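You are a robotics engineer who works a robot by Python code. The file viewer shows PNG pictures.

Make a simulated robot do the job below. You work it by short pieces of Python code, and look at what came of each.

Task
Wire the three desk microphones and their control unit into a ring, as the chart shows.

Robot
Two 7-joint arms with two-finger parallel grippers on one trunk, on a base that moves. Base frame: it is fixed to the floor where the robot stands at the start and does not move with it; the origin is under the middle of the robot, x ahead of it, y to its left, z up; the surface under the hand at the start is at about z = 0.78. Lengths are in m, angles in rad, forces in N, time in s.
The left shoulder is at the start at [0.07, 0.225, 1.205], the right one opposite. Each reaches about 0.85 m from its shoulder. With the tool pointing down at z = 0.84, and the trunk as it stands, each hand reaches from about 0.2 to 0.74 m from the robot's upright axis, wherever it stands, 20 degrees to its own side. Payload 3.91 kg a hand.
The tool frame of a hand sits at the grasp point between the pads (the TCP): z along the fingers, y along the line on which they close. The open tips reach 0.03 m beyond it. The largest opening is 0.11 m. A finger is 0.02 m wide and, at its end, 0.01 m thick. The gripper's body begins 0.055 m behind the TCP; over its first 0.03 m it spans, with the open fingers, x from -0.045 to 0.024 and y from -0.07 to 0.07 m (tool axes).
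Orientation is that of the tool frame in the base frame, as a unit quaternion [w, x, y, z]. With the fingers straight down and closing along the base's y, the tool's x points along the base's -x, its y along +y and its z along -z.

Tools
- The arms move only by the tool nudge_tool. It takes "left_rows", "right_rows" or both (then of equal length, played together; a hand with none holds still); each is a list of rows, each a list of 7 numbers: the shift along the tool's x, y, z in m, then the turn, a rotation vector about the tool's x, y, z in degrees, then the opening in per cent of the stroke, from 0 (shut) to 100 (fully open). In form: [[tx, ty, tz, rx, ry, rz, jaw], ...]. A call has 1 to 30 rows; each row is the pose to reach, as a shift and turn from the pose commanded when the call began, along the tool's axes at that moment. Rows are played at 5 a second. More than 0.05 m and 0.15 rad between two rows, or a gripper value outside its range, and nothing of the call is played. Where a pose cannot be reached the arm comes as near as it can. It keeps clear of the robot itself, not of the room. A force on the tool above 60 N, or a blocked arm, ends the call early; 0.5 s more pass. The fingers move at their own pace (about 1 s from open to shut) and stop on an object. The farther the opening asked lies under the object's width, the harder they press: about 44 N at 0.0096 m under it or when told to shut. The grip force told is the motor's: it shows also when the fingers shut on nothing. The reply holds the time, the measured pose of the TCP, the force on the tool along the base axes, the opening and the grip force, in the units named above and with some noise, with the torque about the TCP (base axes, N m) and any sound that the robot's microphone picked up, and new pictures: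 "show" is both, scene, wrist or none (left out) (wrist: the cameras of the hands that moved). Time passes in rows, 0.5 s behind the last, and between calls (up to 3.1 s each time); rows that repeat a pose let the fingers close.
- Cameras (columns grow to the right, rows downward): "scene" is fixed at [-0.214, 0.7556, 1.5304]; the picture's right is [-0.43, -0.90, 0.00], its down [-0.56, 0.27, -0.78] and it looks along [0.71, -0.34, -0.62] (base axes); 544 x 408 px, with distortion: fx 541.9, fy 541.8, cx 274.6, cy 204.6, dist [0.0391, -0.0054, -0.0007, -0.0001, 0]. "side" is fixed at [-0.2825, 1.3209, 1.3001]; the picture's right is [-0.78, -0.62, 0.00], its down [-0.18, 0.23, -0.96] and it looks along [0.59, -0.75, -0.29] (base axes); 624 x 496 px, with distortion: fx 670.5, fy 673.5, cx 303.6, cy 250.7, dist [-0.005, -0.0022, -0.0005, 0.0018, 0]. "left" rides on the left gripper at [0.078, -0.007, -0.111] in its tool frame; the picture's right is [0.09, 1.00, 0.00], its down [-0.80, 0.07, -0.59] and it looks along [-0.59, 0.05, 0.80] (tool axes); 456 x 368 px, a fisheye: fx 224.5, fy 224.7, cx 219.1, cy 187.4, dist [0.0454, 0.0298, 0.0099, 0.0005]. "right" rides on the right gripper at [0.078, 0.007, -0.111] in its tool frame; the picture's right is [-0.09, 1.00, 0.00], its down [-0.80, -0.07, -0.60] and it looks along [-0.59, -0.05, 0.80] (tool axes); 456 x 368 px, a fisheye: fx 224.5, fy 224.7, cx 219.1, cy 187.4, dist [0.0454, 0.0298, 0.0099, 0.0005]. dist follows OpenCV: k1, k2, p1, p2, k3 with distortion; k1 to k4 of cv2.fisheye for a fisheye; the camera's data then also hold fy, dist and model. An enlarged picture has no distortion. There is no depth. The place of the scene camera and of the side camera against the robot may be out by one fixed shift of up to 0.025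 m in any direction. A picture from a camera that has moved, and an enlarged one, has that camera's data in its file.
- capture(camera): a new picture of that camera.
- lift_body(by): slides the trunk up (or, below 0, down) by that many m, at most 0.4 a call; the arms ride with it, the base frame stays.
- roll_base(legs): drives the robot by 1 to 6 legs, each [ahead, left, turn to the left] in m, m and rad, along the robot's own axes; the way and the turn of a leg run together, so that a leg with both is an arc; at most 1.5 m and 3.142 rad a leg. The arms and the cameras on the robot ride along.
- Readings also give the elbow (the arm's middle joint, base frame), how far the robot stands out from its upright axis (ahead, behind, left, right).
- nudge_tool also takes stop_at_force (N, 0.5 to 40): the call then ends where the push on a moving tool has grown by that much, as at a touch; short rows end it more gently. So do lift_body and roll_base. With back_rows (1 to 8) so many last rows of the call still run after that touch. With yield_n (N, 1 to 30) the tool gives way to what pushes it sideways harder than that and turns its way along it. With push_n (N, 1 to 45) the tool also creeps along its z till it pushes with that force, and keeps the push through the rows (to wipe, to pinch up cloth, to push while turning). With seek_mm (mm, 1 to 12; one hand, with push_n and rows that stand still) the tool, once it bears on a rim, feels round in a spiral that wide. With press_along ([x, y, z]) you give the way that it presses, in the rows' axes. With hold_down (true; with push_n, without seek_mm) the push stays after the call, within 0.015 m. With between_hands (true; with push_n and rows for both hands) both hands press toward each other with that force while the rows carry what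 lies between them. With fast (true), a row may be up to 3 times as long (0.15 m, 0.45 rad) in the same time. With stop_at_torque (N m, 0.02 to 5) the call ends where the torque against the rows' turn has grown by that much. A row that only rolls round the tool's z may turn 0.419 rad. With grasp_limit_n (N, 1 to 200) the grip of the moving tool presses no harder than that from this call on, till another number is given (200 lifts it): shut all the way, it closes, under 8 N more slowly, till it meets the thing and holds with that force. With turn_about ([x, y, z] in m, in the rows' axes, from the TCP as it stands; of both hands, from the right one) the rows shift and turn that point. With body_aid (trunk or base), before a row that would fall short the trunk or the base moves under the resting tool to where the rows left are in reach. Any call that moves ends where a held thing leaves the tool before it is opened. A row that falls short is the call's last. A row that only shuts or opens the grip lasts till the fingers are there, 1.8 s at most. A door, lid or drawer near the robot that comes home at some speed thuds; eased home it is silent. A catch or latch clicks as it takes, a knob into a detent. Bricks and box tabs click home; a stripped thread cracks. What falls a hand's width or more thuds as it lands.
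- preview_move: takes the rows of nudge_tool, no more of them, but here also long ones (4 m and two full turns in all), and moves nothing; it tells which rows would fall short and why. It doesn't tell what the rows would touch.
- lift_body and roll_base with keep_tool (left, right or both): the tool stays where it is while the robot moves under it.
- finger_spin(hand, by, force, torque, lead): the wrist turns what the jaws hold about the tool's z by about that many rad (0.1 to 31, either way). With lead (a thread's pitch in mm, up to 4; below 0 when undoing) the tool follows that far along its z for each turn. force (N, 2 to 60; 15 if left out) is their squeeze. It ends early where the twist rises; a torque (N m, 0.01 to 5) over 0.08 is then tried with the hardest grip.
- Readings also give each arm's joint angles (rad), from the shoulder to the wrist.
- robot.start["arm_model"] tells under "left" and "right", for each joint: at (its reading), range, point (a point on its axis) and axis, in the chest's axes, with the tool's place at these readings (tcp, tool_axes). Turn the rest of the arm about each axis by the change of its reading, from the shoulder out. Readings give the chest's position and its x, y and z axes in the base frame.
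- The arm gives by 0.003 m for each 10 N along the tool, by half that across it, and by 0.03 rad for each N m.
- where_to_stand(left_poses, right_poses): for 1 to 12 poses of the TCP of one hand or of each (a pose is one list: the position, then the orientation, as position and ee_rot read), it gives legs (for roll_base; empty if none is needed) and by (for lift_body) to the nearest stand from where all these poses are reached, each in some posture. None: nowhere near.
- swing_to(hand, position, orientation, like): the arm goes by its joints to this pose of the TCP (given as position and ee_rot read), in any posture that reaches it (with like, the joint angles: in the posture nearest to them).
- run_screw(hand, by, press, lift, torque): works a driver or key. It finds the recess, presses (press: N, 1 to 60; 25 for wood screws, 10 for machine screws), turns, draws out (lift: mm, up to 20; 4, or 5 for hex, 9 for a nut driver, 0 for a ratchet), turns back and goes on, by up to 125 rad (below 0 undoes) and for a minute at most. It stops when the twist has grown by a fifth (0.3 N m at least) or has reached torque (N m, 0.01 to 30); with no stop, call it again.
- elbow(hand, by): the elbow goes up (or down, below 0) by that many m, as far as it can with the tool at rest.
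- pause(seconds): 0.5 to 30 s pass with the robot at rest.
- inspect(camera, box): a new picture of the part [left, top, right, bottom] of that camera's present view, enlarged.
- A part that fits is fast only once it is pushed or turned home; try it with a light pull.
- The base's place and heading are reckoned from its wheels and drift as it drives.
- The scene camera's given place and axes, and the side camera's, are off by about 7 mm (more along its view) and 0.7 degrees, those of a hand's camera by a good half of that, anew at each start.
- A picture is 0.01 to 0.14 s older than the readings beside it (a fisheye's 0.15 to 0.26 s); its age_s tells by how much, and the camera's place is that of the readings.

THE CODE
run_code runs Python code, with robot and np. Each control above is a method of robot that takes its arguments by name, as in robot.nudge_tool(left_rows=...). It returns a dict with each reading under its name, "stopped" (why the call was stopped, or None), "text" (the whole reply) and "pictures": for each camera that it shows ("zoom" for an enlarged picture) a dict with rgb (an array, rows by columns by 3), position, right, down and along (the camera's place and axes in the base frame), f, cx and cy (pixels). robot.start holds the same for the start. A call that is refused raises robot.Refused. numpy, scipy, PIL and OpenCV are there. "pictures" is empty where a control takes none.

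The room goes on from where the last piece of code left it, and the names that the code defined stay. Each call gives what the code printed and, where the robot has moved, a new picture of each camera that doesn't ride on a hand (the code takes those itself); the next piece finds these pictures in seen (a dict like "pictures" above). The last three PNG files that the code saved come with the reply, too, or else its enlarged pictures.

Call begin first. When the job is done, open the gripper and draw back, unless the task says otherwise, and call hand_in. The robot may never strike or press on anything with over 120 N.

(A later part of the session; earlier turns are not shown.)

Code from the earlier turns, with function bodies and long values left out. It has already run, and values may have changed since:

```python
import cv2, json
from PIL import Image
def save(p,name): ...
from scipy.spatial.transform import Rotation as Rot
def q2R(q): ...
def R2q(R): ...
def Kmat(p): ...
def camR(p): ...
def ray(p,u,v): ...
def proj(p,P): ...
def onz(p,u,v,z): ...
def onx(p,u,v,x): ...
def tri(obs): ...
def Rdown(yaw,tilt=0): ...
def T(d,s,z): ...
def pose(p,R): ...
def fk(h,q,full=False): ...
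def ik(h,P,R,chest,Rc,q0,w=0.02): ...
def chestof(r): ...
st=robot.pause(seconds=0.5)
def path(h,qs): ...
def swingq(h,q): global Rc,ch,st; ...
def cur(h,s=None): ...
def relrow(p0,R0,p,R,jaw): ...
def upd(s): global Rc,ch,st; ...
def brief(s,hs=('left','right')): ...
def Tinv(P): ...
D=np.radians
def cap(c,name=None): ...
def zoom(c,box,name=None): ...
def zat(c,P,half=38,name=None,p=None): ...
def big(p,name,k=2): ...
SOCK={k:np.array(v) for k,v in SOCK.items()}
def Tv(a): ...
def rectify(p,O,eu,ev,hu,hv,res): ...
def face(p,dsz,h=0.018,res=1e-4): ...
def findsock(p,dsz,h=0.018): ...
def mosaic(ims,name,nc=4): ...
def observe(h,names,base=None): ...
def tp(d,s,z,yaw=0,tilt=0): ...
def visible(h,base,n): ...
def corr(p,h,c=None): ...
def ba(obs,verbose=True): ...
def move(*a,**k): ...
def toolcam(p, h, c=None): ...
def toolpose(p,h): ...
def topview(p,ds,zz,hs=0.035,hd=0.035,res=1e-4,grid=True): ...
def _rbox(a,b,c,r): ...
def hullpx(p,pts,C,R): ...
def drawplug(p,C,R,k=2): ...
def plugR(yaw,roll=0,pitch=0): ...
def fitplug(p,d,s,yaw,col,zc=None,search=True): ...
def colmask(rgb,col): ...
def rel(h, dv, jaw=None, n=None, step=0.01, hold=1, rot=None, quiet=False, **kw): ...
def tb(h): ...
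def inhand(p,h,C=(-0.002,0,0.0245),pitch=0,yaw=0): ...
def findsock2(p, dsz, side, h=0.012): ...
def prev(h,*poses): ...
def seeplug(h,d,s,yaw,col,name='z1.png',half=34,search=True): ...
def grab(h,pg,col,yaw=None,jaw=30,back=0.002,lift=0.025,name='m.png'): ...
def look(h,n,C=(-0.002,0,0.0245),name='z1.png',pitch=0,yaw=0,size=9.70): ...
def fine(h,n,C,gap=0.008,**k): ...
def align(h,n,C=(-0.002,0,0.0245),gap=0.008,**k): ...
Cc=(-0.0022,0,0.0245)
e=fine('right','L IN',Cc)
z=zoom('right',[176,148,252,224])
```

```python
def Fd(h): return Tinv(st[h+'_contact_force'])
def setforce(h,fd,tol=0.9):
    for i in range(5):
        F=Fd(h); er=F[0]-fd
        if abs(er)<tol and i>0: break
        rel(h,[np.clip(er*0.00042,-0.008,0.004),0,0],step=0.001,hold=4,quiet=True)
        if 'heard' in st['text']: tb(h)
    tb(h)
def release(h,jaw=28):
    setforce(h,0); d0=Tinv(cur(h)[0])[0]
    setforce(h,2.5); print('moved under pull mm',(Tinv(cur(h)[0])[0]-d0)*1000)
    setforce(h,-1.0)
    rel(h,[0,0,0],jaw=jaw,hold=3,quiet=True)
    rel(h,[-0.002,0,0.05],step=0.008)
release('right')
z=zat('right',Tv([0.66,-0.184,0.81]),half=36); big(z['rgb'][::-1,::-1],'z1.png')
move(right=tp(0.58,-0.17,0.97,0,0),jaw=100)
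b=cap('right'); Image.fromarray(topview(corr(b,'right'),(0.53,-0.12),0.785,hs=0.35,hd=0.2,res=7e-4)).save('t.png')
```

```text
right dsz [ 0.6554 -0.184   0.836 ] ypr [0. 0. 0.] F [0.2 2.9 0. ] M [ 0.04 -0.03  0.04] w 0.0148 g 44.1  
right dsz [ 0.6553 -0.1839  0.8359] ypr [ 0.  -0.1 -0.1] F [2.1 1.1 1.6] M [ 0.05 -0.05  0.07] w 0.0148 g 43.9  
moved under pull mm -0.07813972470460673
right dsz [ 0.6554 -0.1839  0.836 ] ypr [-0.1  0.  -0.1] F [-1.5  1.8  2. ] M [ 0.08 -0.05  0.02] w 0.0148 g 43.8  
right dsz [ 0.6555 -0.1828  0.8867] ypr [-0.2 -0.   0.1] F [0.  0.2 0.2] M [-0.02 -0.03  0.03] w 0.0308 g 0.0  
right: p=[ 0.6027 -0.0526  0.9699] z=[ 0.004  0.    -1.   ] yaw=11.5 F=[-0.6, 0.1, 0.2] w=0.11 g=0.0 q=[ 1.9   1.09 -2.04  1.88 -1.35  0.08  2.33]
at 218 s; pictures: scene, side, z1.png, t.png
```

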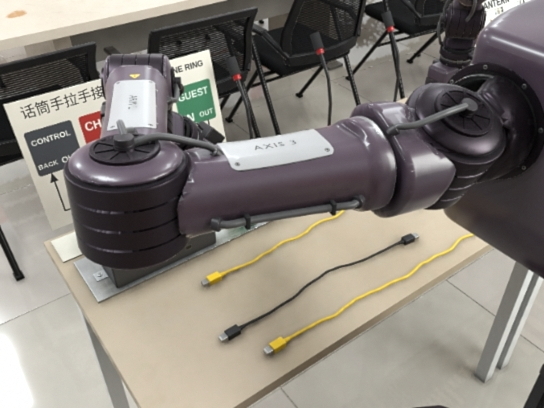

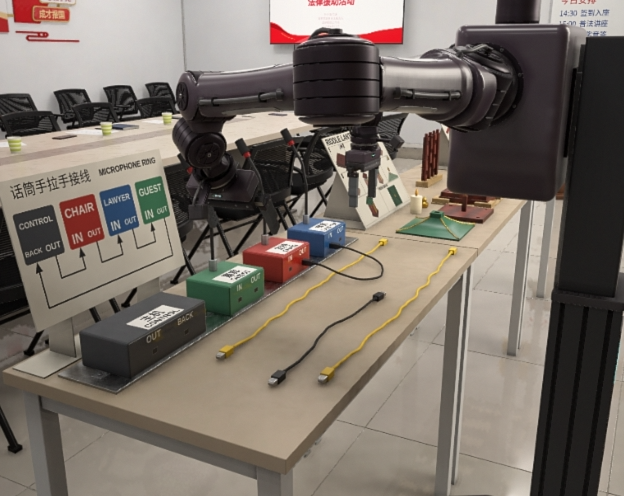

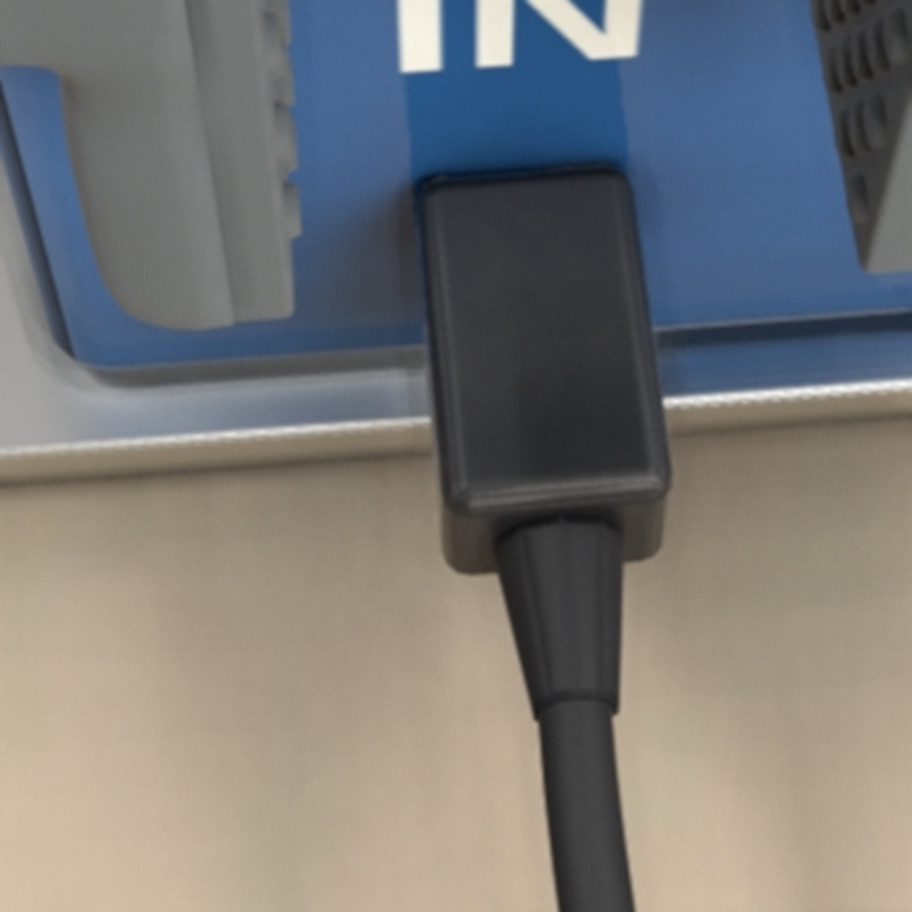

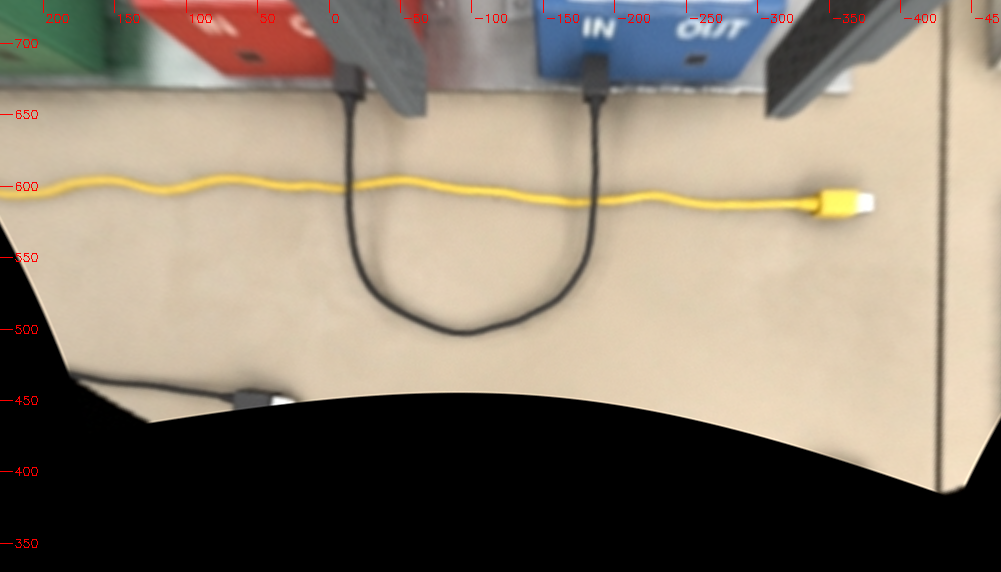

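```python
prev('right',tp(0.588,-0.355,0.86,-90,0))
if prev('right',tp(0.588,-0.355,0.87,90,0),tp(0.588,-0.355,0.811,90,0),tp(0.54,-0.29,0.82,155,0)):
    move(right=tp(0.588,-0.33,0.90,90,0),jaw=32)
    move(right=tp(0.588,-0.355,0.86,90,0),hold=2)
    pg=seeplug('right',0.588,-0.355,-90,'y')
```

```text
right hand would fall short: row 1 (row 1: joint 5, 7 at its end (1 is at the shoulder); short by 0.018 m and 0.14 rad; another posture of the arm reaches the last pose; with body_aid the robot looks for a place from which the rows are in reach)
every row is in reach
right: p=[ 0.6426 -0.2069  0.8982] z=[-0.007 -0.002 -1.   ] yaw=101.7 F=[0.3, 0.5, -0.3] w=0.0351 g=0.0 q=[ 1.81  1.22 -2.2   1.49 -1.18  0.12  0.26]
right: p=[ 0.6458 -0.233   0.8622] z=[ 0.006 -0.002 -1.   ] yaw=101.3 F=[-0.2, 0.7, 0.2] w=0.0351 g=0.1 q=[ 1.73  1.22 -2.2   1.4  -1.09  0.13  0.2 ]
plug [  0.5889  -0.349  -90.4862]
at 223 s; pictures: scene, side, z1.png
```

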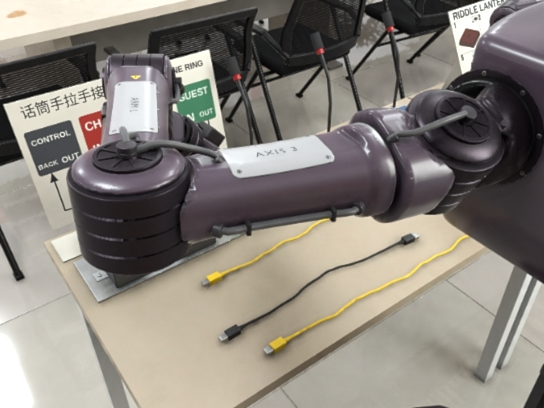

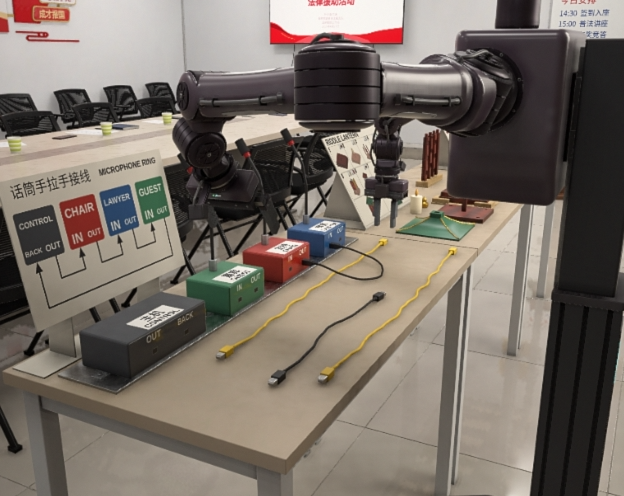

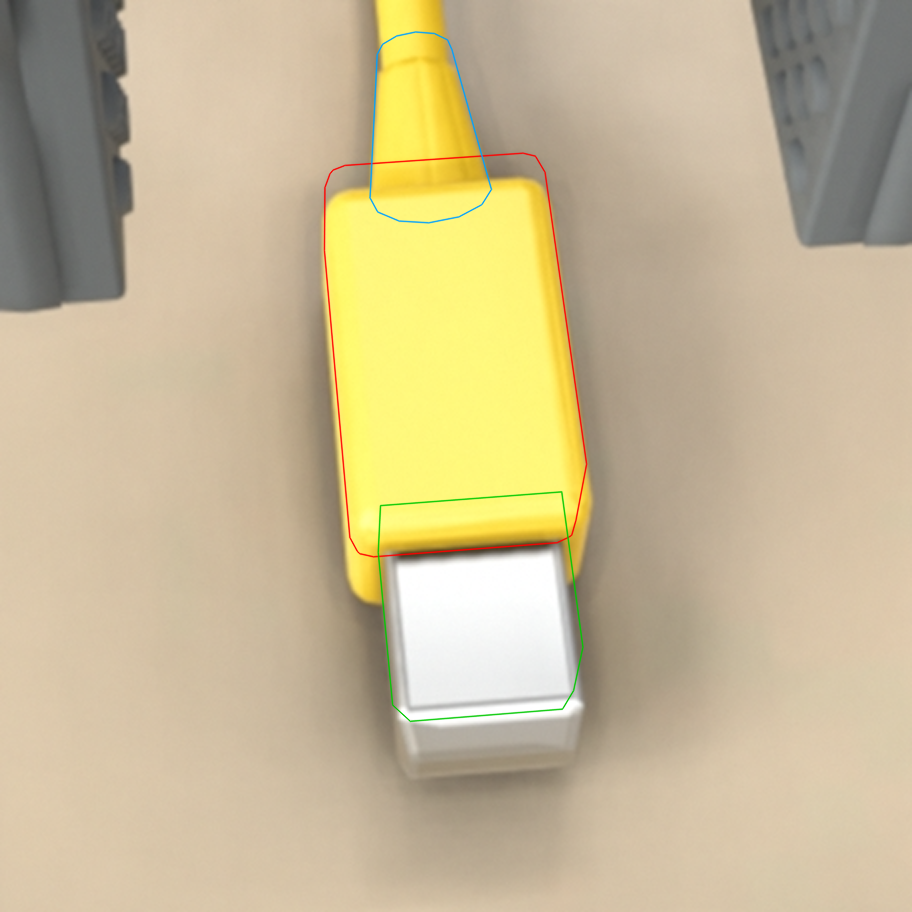

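```python
z=grab('right',pg,'y',yaw=90,back=-0.003,lift=0.012)
move(right=tp(0.545,-0.30,0.824,165,0),step=0.012,astep=0.07)
def setdown(h,jaw=32):
    p=Tinv(cur(h)[0]); rel(h,[0,0,0.815-p[2]],step=0.004,quiet=True)
    rel(h,[0,0,-0.008],step=0.001,stop_at_force=2.5)
    rel(h,[0,0,0.0005],jaw=jaw,hold=3,quiet=True); rel(h,[0,0,0.06],step=0.01)
setdown('right')
b=cap('right'); Image.fromarray(topview(corr(b,'right'),(0.55,-0.25),0.787,hs=0.15,hd=0.15,res=4e-4)).save('t.png')
```

```text
right dsz [ 0.5899 -0.3523  0.8082] ypr [89.8  0.2  0. ] F [-0.   0.4  0.4] M [ 0.05 -0.03 -0.02] w 0.0328 g 0.0 stopped in row 11 (right hand): the force on the tool changed by as much as was asked 
plug [  0.5888  -0.3495 -90.856 ] corr [-0.0016 -0.0017]
right dsz [ 0.5874 -0.3534  0.8232] ypr [89.8  0.2  0. ] F [-0.7  0.  -0.6] M [0.   0.01 0.01] w 0.0145 g 43.7  
right: p=[ 0.5938 -0.1861  0.8238] z=[ 0.     0.004 -1.   ] yaw=176.4 F=[0.2, -0.8, -0.1] w=0.0145 g=43.7 q=[ 1.62  1.28 -2.17  1.62 -1.02 -0.01 -0.97]
right dsz [ 0.5459 -0.2991  0.8096] ypr [165.   -0.   -0.2] F [ 0.1  0.6 -0.2] M [ 0.03 -0.02 -0.03] w 0.0145 g 44.2 stopped in row 8 (right hand): the force on the tool changed by as much as was asked 
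right dsz [ 0.545  -0.2993  0.8709] ypr [165.   -0.   -0.2] F [0.5 0.2 0.6] M [-0.   -0.01 -0.01] w 0.0356 g 0.1
at 242 s; pictures: scene, side, m.png, t.png
```

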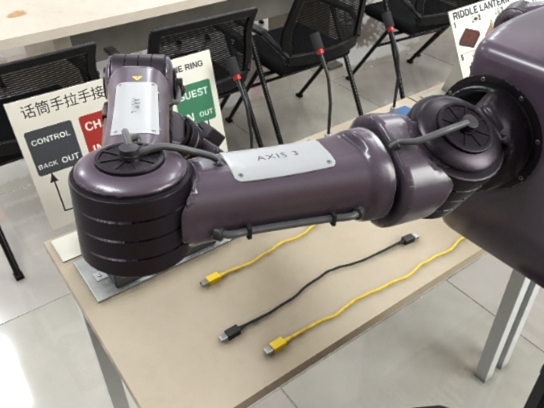

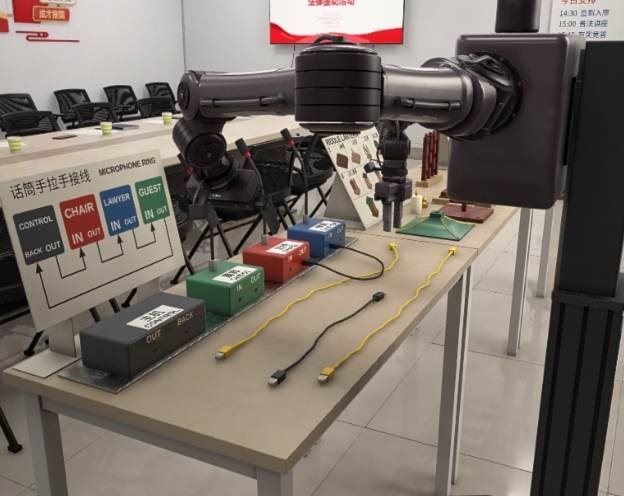

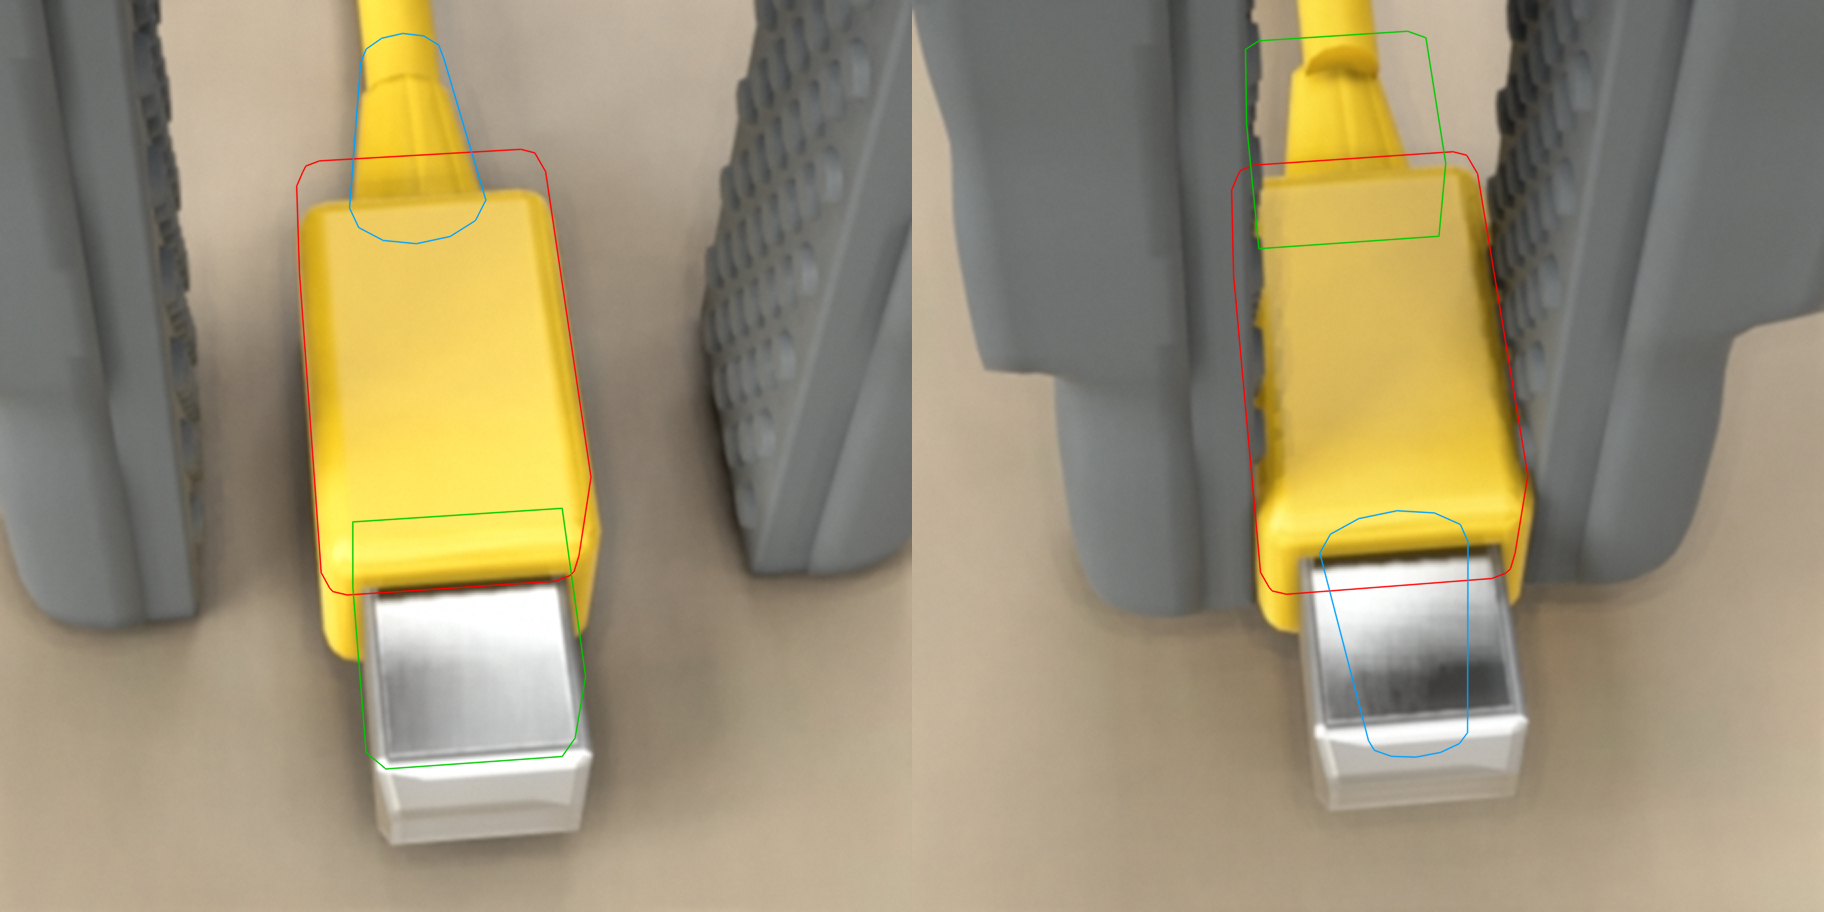

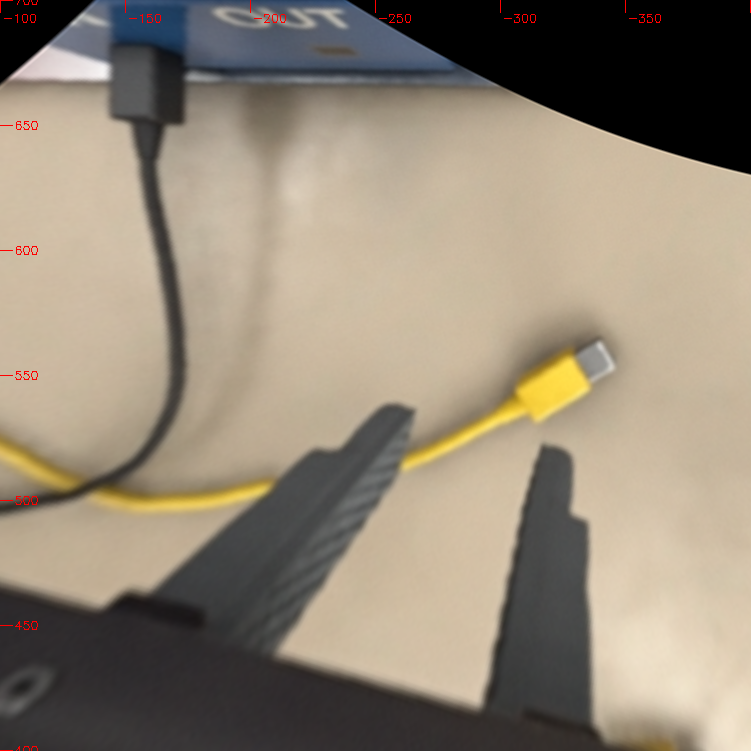

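```python
def colmask(rgb,col):
    f=cv2.GaussianBlur(rgb,(0,0),0.8).astype(np.float32)
    if col=='y': return np.clip(((f[...,1]-f[...,2])/(f[...,1]+10)-0.24)/0.14,0,1)
    g=f.mean(2); bg=np.percentile(g,70); cr=(f[...,0]-f[...,2])/(f[...,0]+f[...,2]+20); cb=np.median(cr[g>0.85*bg])
    return np.clip((0.66*bg-g)/(0.08*bg),0,1)*np.clip((0.65*cb-cr)/(0.3*cb),0,1)
move(right=tp(0.545,-0.31,0.87,50,0),astep=0.14)
prev('right',tp(0.546,-0.322,0.86,-59,0),tp(0.546,-0.322,0.811,-59,0))
move(right=tp(0.546,-0.322,0.86,-58,0),astep=0.14,hold=2)
pg=seeplug('right',0.546,-0.322,-59,'y')
```

```text
right: p=[ 0.5957 -0.1964  0.8705] z=[ 0.002 -0.003 -1.   ] yaw=61.5 F=[0.3, -0.3, -0.4] w=0.0356 g=0.0 q=[ 1.53  1.37 -1.88  1.67 -1.22 -0.04  0.98]
every row is in reach
right: p=[ 0.5994 -0.2081  0.8598] z=[-0.002  0.01  -1.   ] yaw=-46.5 F=[0.6, -0.6, -0.3] w=0.0356 g=0.1 q=[ 1.45  1.37 -1.82  1.61 -1.2  -0.03  2.82]
plug [  0.5487  -0.3226 -59.2011]
at 248 s; pictures: scene, side, z1.png
```

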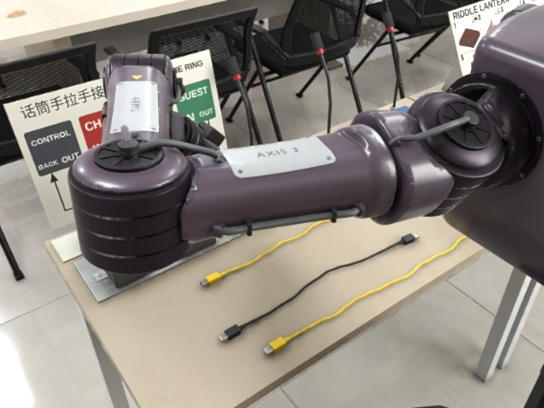

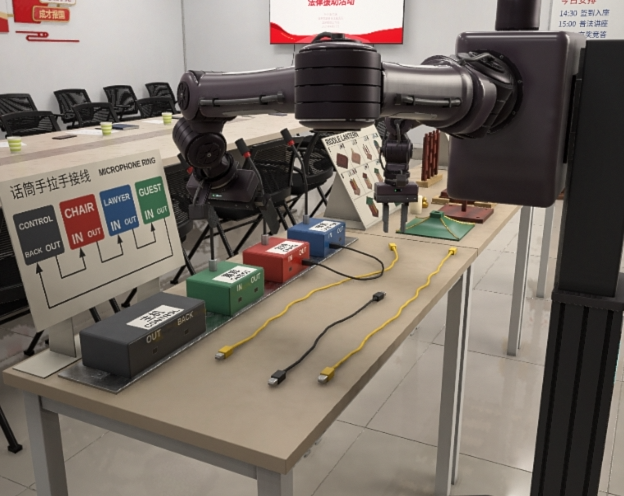

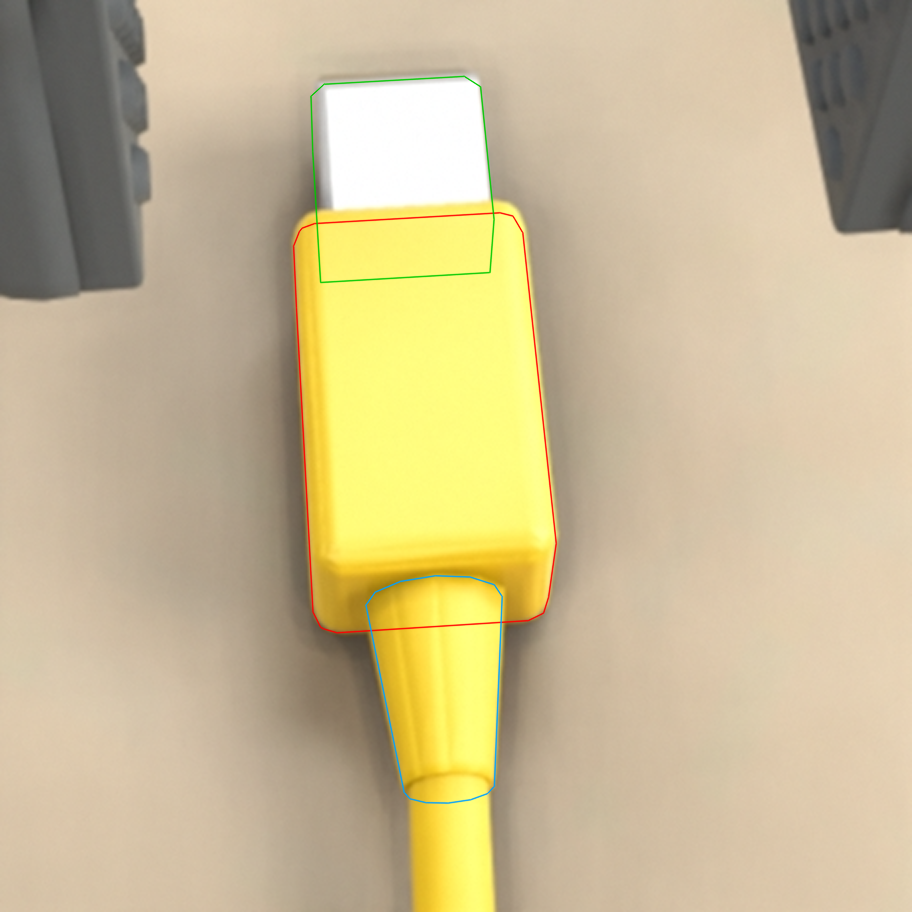

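```python
z=grab('right',pg,'y',back=0.0015)
move(right=tp(0.585,-0.275,0.84,-10,0),step=0.012,astep=0.08)
move(right=tp(0.62,-0.2473,0.836,0,0),step=0.012,astep=0.08)
Cc=(-0.002,0,0.0245)
e=align('right','L OUT',C=Cc)
```

```text
right dsz [ 0.5475 -0.3206  0.8109] ypr [-59.3  -0.3   0.2] F [-0.4  1.5  1. ] M [ 0.03 -0.02 -0.01] w 0.0324 g 0.1 stopped in row 13 (right hand): the force on the tool changed by as much as was asked 
plug [  0.5488  -0.322  -58.7207] corr [-0.0007  0.0019]
right dsz [ 0.5471 -0.3193  0.8377] ypr [-59.3  -0.4   0.2] F [ 0.5 -0.6 -0.8] M [-0.04  0.02 -0.02] w 0.0147 g 44.1  
right: p=[ 0.6283 -0.1532  0.8393] z=[-0.004  0.002 -1.   ] yaw=1.6 F=[0.4, -0.4, 0.1] w=0.0147 g=44.0 q=[ 1.48  1.18 -1.91  1.54 -1.14 -0.02  2.1 ]
right: p=[ 0.6559 -0.1188  0.8352] z=[ 0.008 -0.003 -1.   ] yaw=11.4 F=[0.0, 0.2, 0.3] w=0.0147 g=44.0 q=[ 1.47  1.04 -1.91  1.44 -1.13 -0.01  1.98]
right dsz [ 0.6376 -0.2475  0.8353] ypr [0.  0.2 0.1] F [ 0.   0.  -0.8] M [-0.02 -0.03  0.01] w 0.0147 g 44.0  
tip [ 0.6649 -0.2473  0.8101] | sock [ 0.6725 -0.2463  0.8114] [61.23  9.69] diff mm [7.6 1.1 1.3] (plane only [7.5 1.1 1.4] )
tip [ 0.665  -0.2481  0.8119] | sock [ 0.6727 -0.2475  0.8116] [56.59  9.67] diff mm [ 7.6  0.6 -0.3] (plane only [7.3 0.6 0.1] )
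tip [ 0.6635 -0.2471  0.8115] | sock [ 0.6716 -0.2479  0.811 ] [65.18  9.76] diff mm [ 8.2 -0.8 -0.5] (plane only [ 8.9 -0.8 -1.3] )
tip [ 0.6633 -0.248   0.8097] | sock [ 0.6715 -0.2485  0.8103] [67.79  9.77] diff mm [ 8.2 -0.5  0.5] (plane only [ 9.  -0.6 -0.4] )
at 266 s; pictures: scene, side, m.png, z1.png
```

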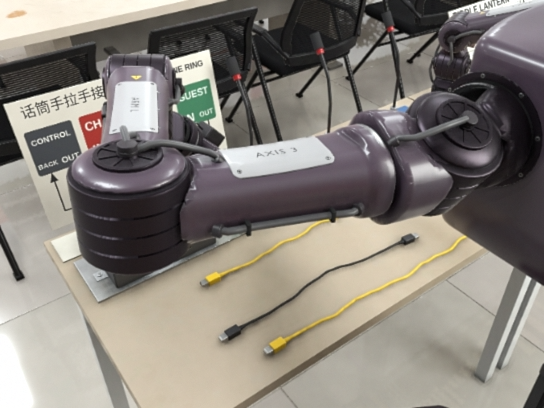

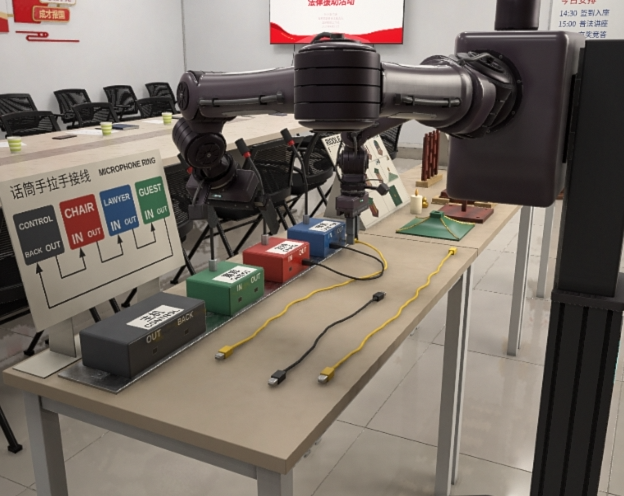

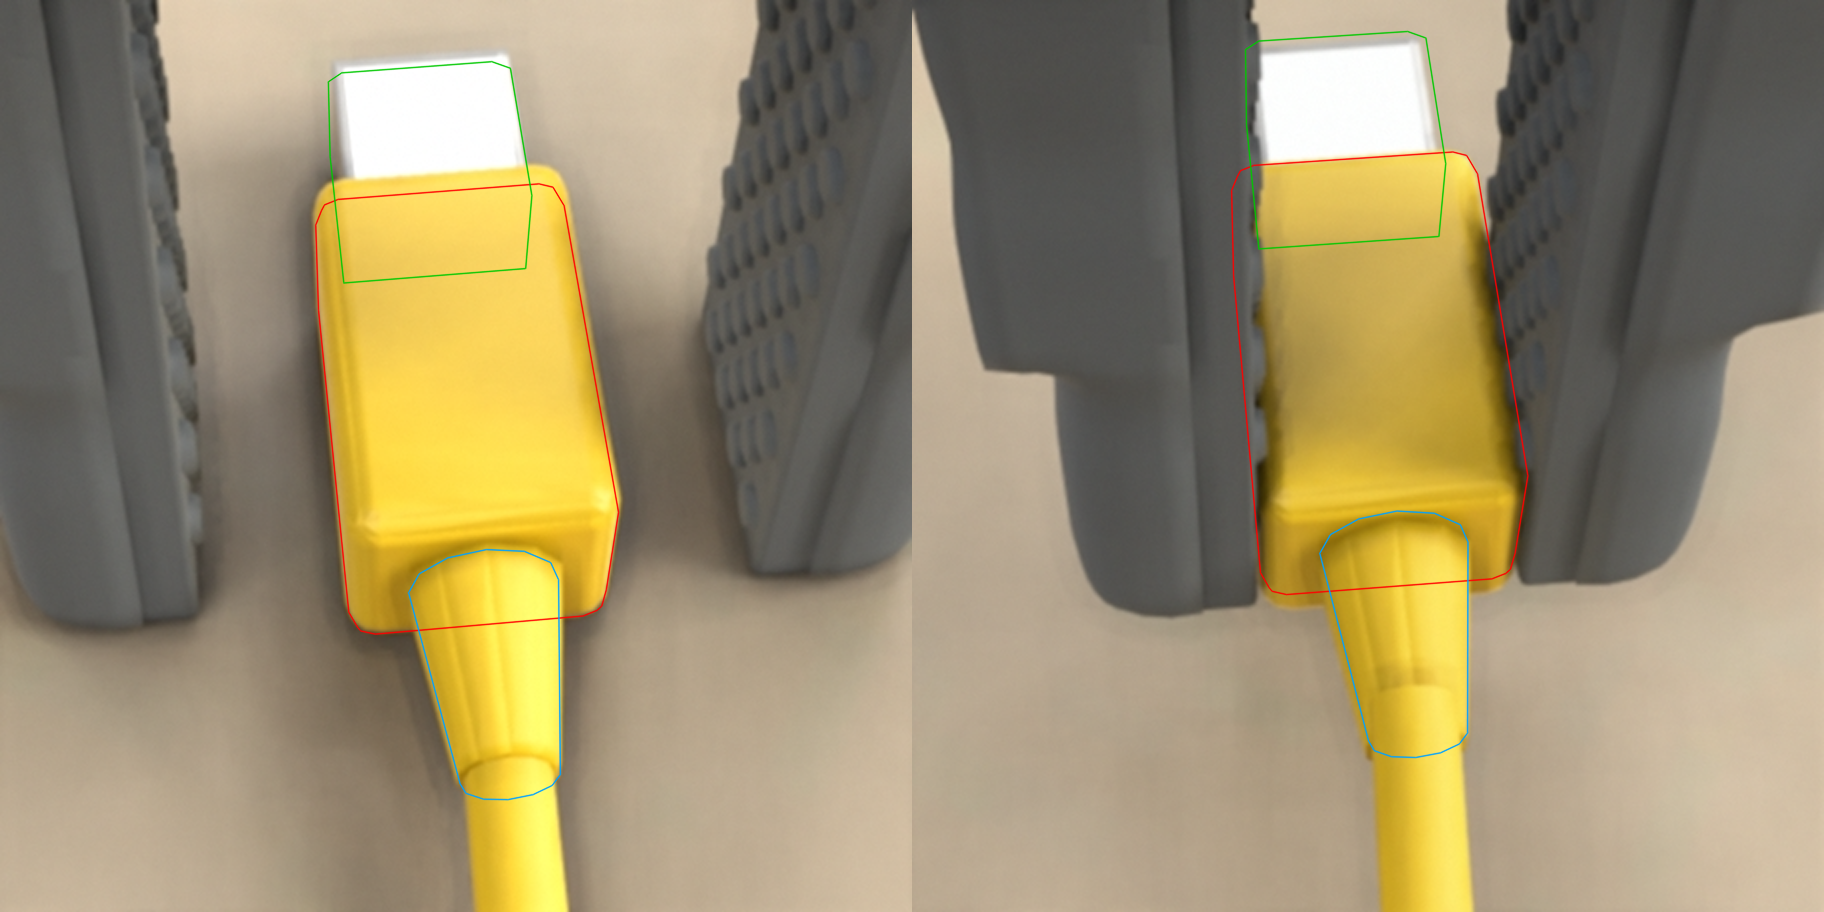

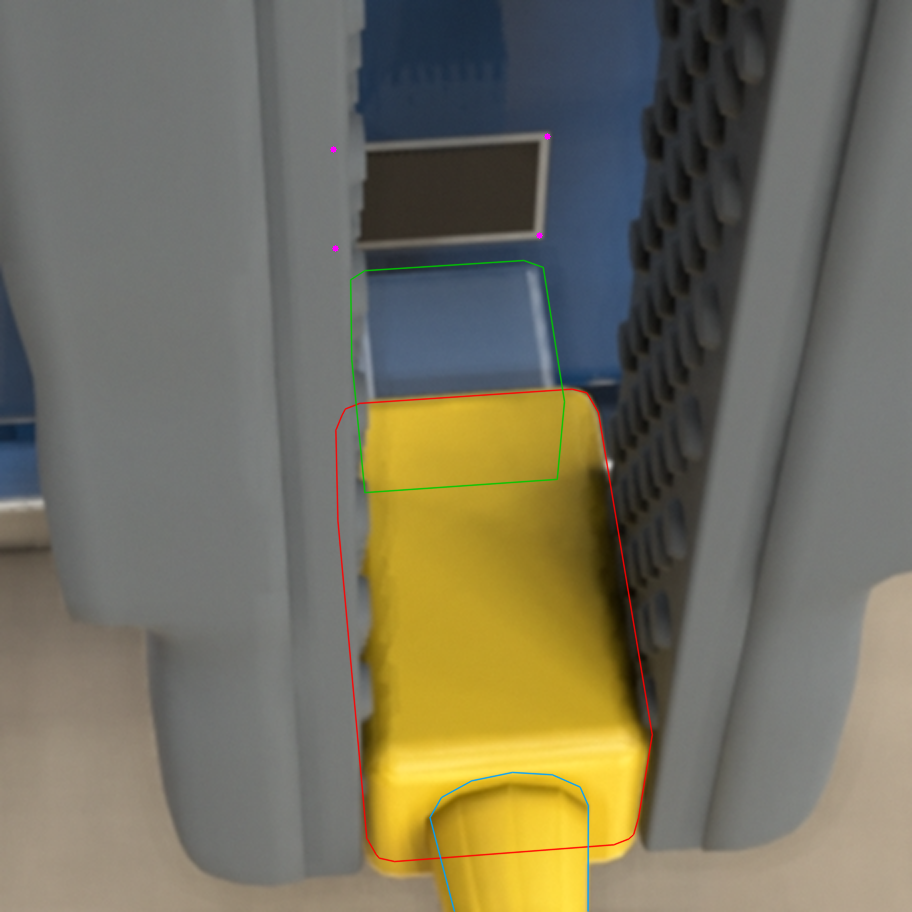

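```python
def hview(h,C,name='z2.png'):
    z=zoom(h,[176,148,252,224] if h=='right' else [186,148,262,224]); Image.fromarray(inhand(z,h,C)[::-1,::-1]).save(name)
def push(h,e,C):
    d0=Tinv(cur(h)[0])[0]; snap=False
    rel(h,[e[0]+0.014,0,0],step=0.001,stop_at_force=11); snap|='snap' in st['text']
    dep=Tinv(cur(h)[0])[0]-d0-e[0]; print('depth mm',dep*1000)
    if dep>0.005 and not snap:
        F=abs(Fd(h)[0]); rel(h,[0.011-F*0.00045,0,0],step=0.0007,stop_at_force=max(5,20-F)); snap|='snap' in st['text']
        print('depth mm',(Tinv(cur(h)[0])[0]-d0-e[0])*1000)
    hview(h,C); return snap
ok=push('right',e,Cc); print(ok)
```

```text
right dsz [ 0.6527 -0.2478  0.8364] ypr [-0.1  0.5 -0.1] F [-3.9 -0.6  1.2] M [-0.04  0.05 -0.01] w 0.0147 g 44.2 stopped in row 21 (right hand): the force on the tool changed by as much as was asked 
depth mm 7.455942124639854
right dsz [ 0.6574 -0.2486  0.8386] ypr [-0.2  0.8  0.1] F [-10.5   0.4   3.2] M [0.01 0.16 0.  ] w 0.0147 g 44.1  ['heard: snap']
depth mm 12.199995564436746
True
at 274 s; pictures: scene, side, z2.png
```

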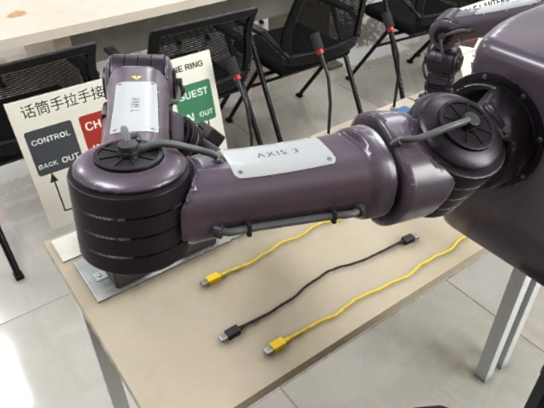

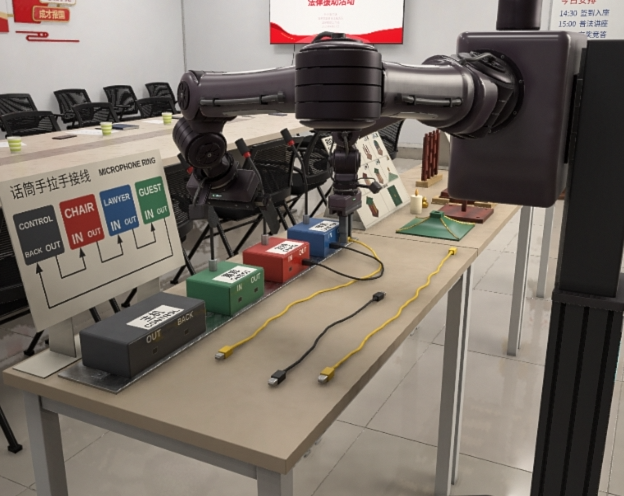

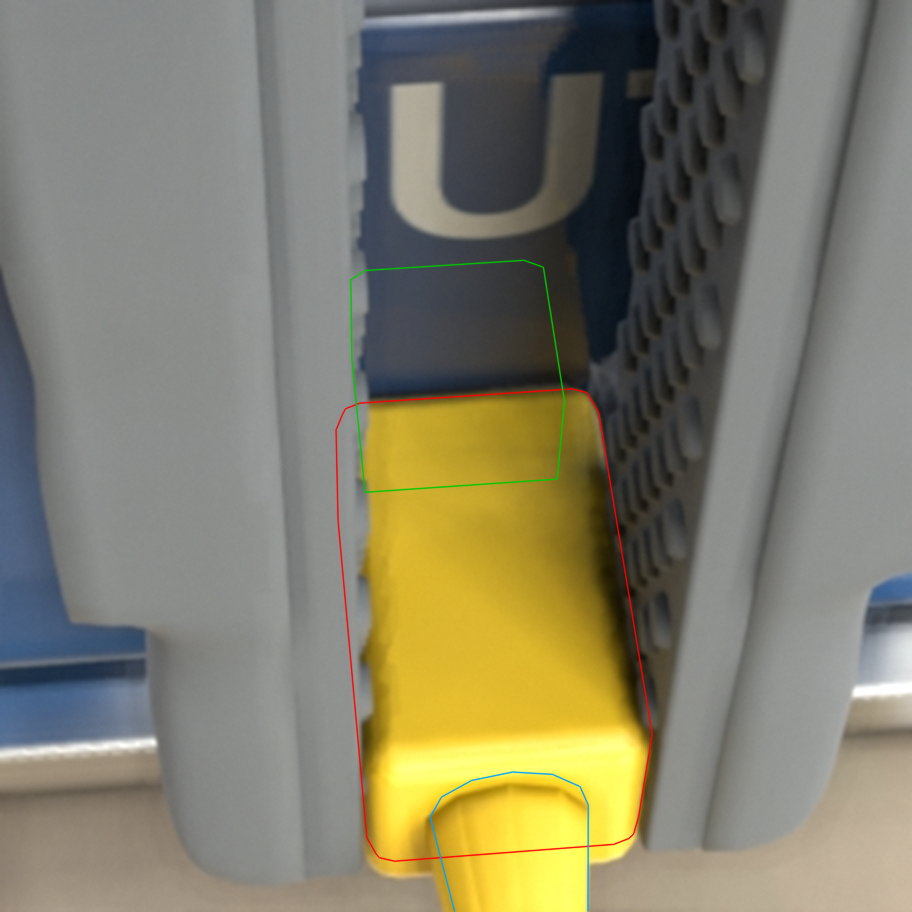

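```python
release('right')
z=zat('right',Tv([0.66,-0.215,0.81]),half=60); big(z['rgb'][::-1,::-1],'z2.png')
move(right=tp(0.55,-0.28,0.97,20,5),jaw=100)
move(left=tp(0.52,0.25,0.97,-90,0),jaw=100)
b=cap('left'); Image.fromarray(topview(corr(b,'left'),(0.52,0.25),0.787,hs=0.35,hd=0.2,res=7e-4)).save('t.png')
prev('left',tp(0.45,0.05,0.86,-97,0),tp(0.45,0.05,0.811,-97,0),tp(0.55,0.15,0.84,-20,0),tp(0.66,0.193,0.835,0,0))
```

```text
right dsz [ 0.6571 -0.2485  0.8383] ypr [-0.2  0.3  0. ] F [-0.5 -1.9  3.1] M [-0.03 -0.08 -0.03] w 0.0147 g 43.4  
right dsz [ 0.6571 -0.2485  0.8382] ypr [-0.1  0.   0. ] F [ 2.5 -2.3  1.9] M [-0.03 -0.06 -0.03] w 0.0147 g 44.0  
moved under pull mm 0.0
right dsz [ 0.6572 -0.2485  0.8383] ypr [-0.3  0.2 -0.1] F [-0.3 -1.8  2.3] M [-0.09 -0.08 -0.03] w 0.0147 g 43.7  
right dsz [ 0.6564 -0.2475  0.8859] ypr [-0.3  0.2 -0.1] F [0.1 0.8 0.7] M [0.02 0.02 0.01] w 0.0307 g 0.0  
right: p=[ 0.5914 -0.1663  0.9701] z=[ 0.074  0.048 -0.996] yaw=31.7 F=[0.0, -0.1, 0.3] w=0.1098 g=0.1 q=[ 1.7   1.48 -1.73  1.87 -1.44 -0.    1.61]
left: p=[0.4598 0.3502 0.9707] z=[ 0.001  0.002 -1.   ] yaw=-78.4 F=[0.2, 0.9, 0.4] w=0.1103 g=0.0 q=[ 1.96  0.57 -2.02  2.12 -1.2   0.15  1.5 ]
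every row is in reach
at 295 s; pictures: scene, side, z2.png, t.png
```

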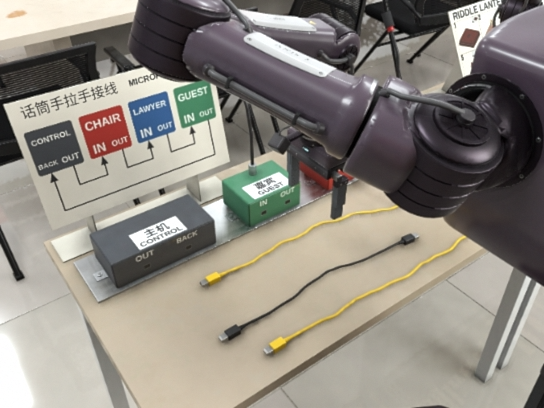

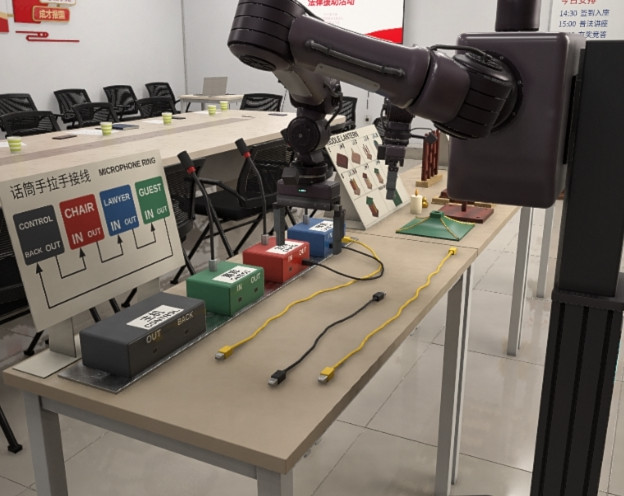

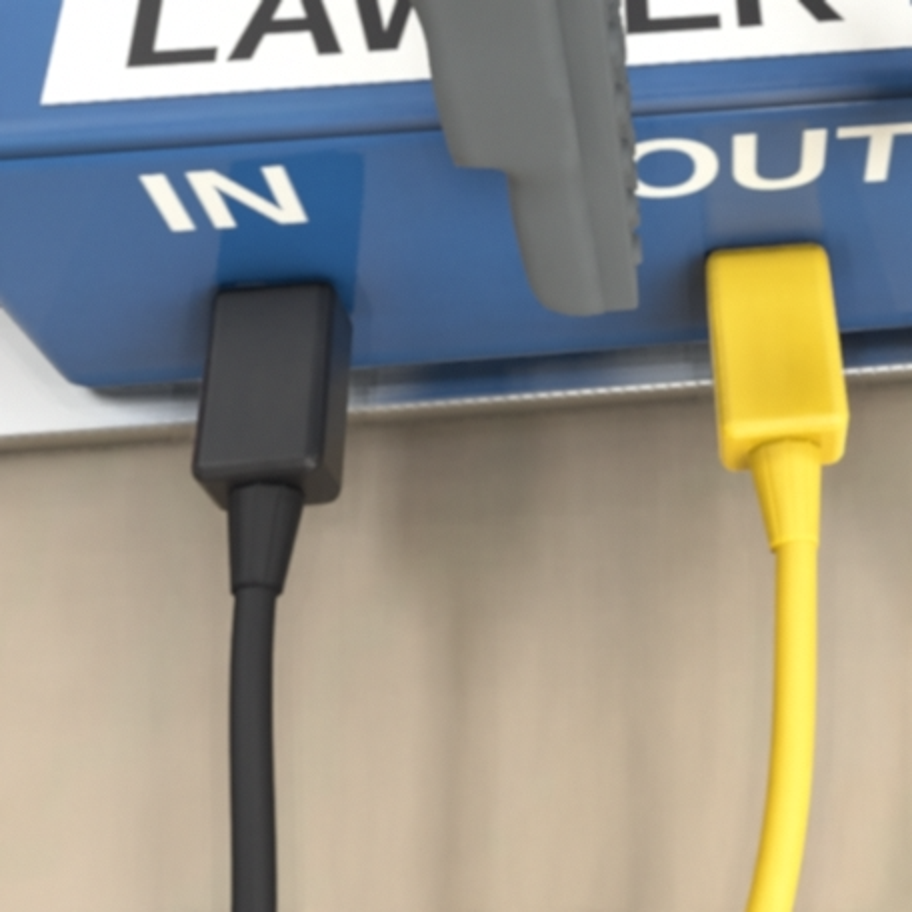

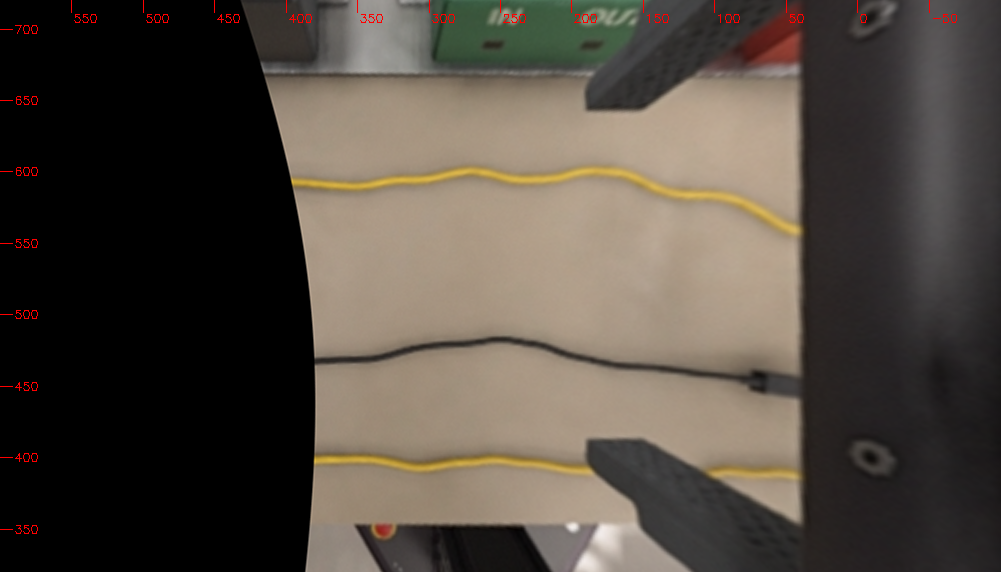

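```python
move(left=tp(0.452,0.055,0.86,-97,0),jaw=32,hold=2)
pg=seeplug('left',0.452,0.055,-97,'k')
zf=zoom('left',[176,120,276,200]); im=cv2.resize(zf['rgb'],None,fx=2,fy=2,interpolation=cv2.INTER_CUBIC); tc=toolcam(zf,'left'); w=st['left_grip_width']+0.0016
for y_ in(-w/2,w/2):
    u,v=(proj(tc,[0.0105,y_+0.0002,0.03])[0]+0.5)*2-0.5; cv2.circle(im,(int(u),int(v)),3,(255,0,255),-1); print(u,v)
Image.fromarray(im).save('z2.png')
```

```text
left: p=[0.4325 0.1445 0.8601] z=[-0.001 -0.001 -1.   ] yaw=-85.5 F=[-0.1, -0.8, 0.6] w=0.035 g=0.0 q=[ 1.63 -0.14 -2.03  1.72 -1.1  -0.01  1.72]
plug [  0.4509   0.0532 -97.0163]
146.16327770378848 341.6973342969837
615.6179424284187 383.06787791056206
at 298 s; pictures: scene, side, z1.png, z2.png
```

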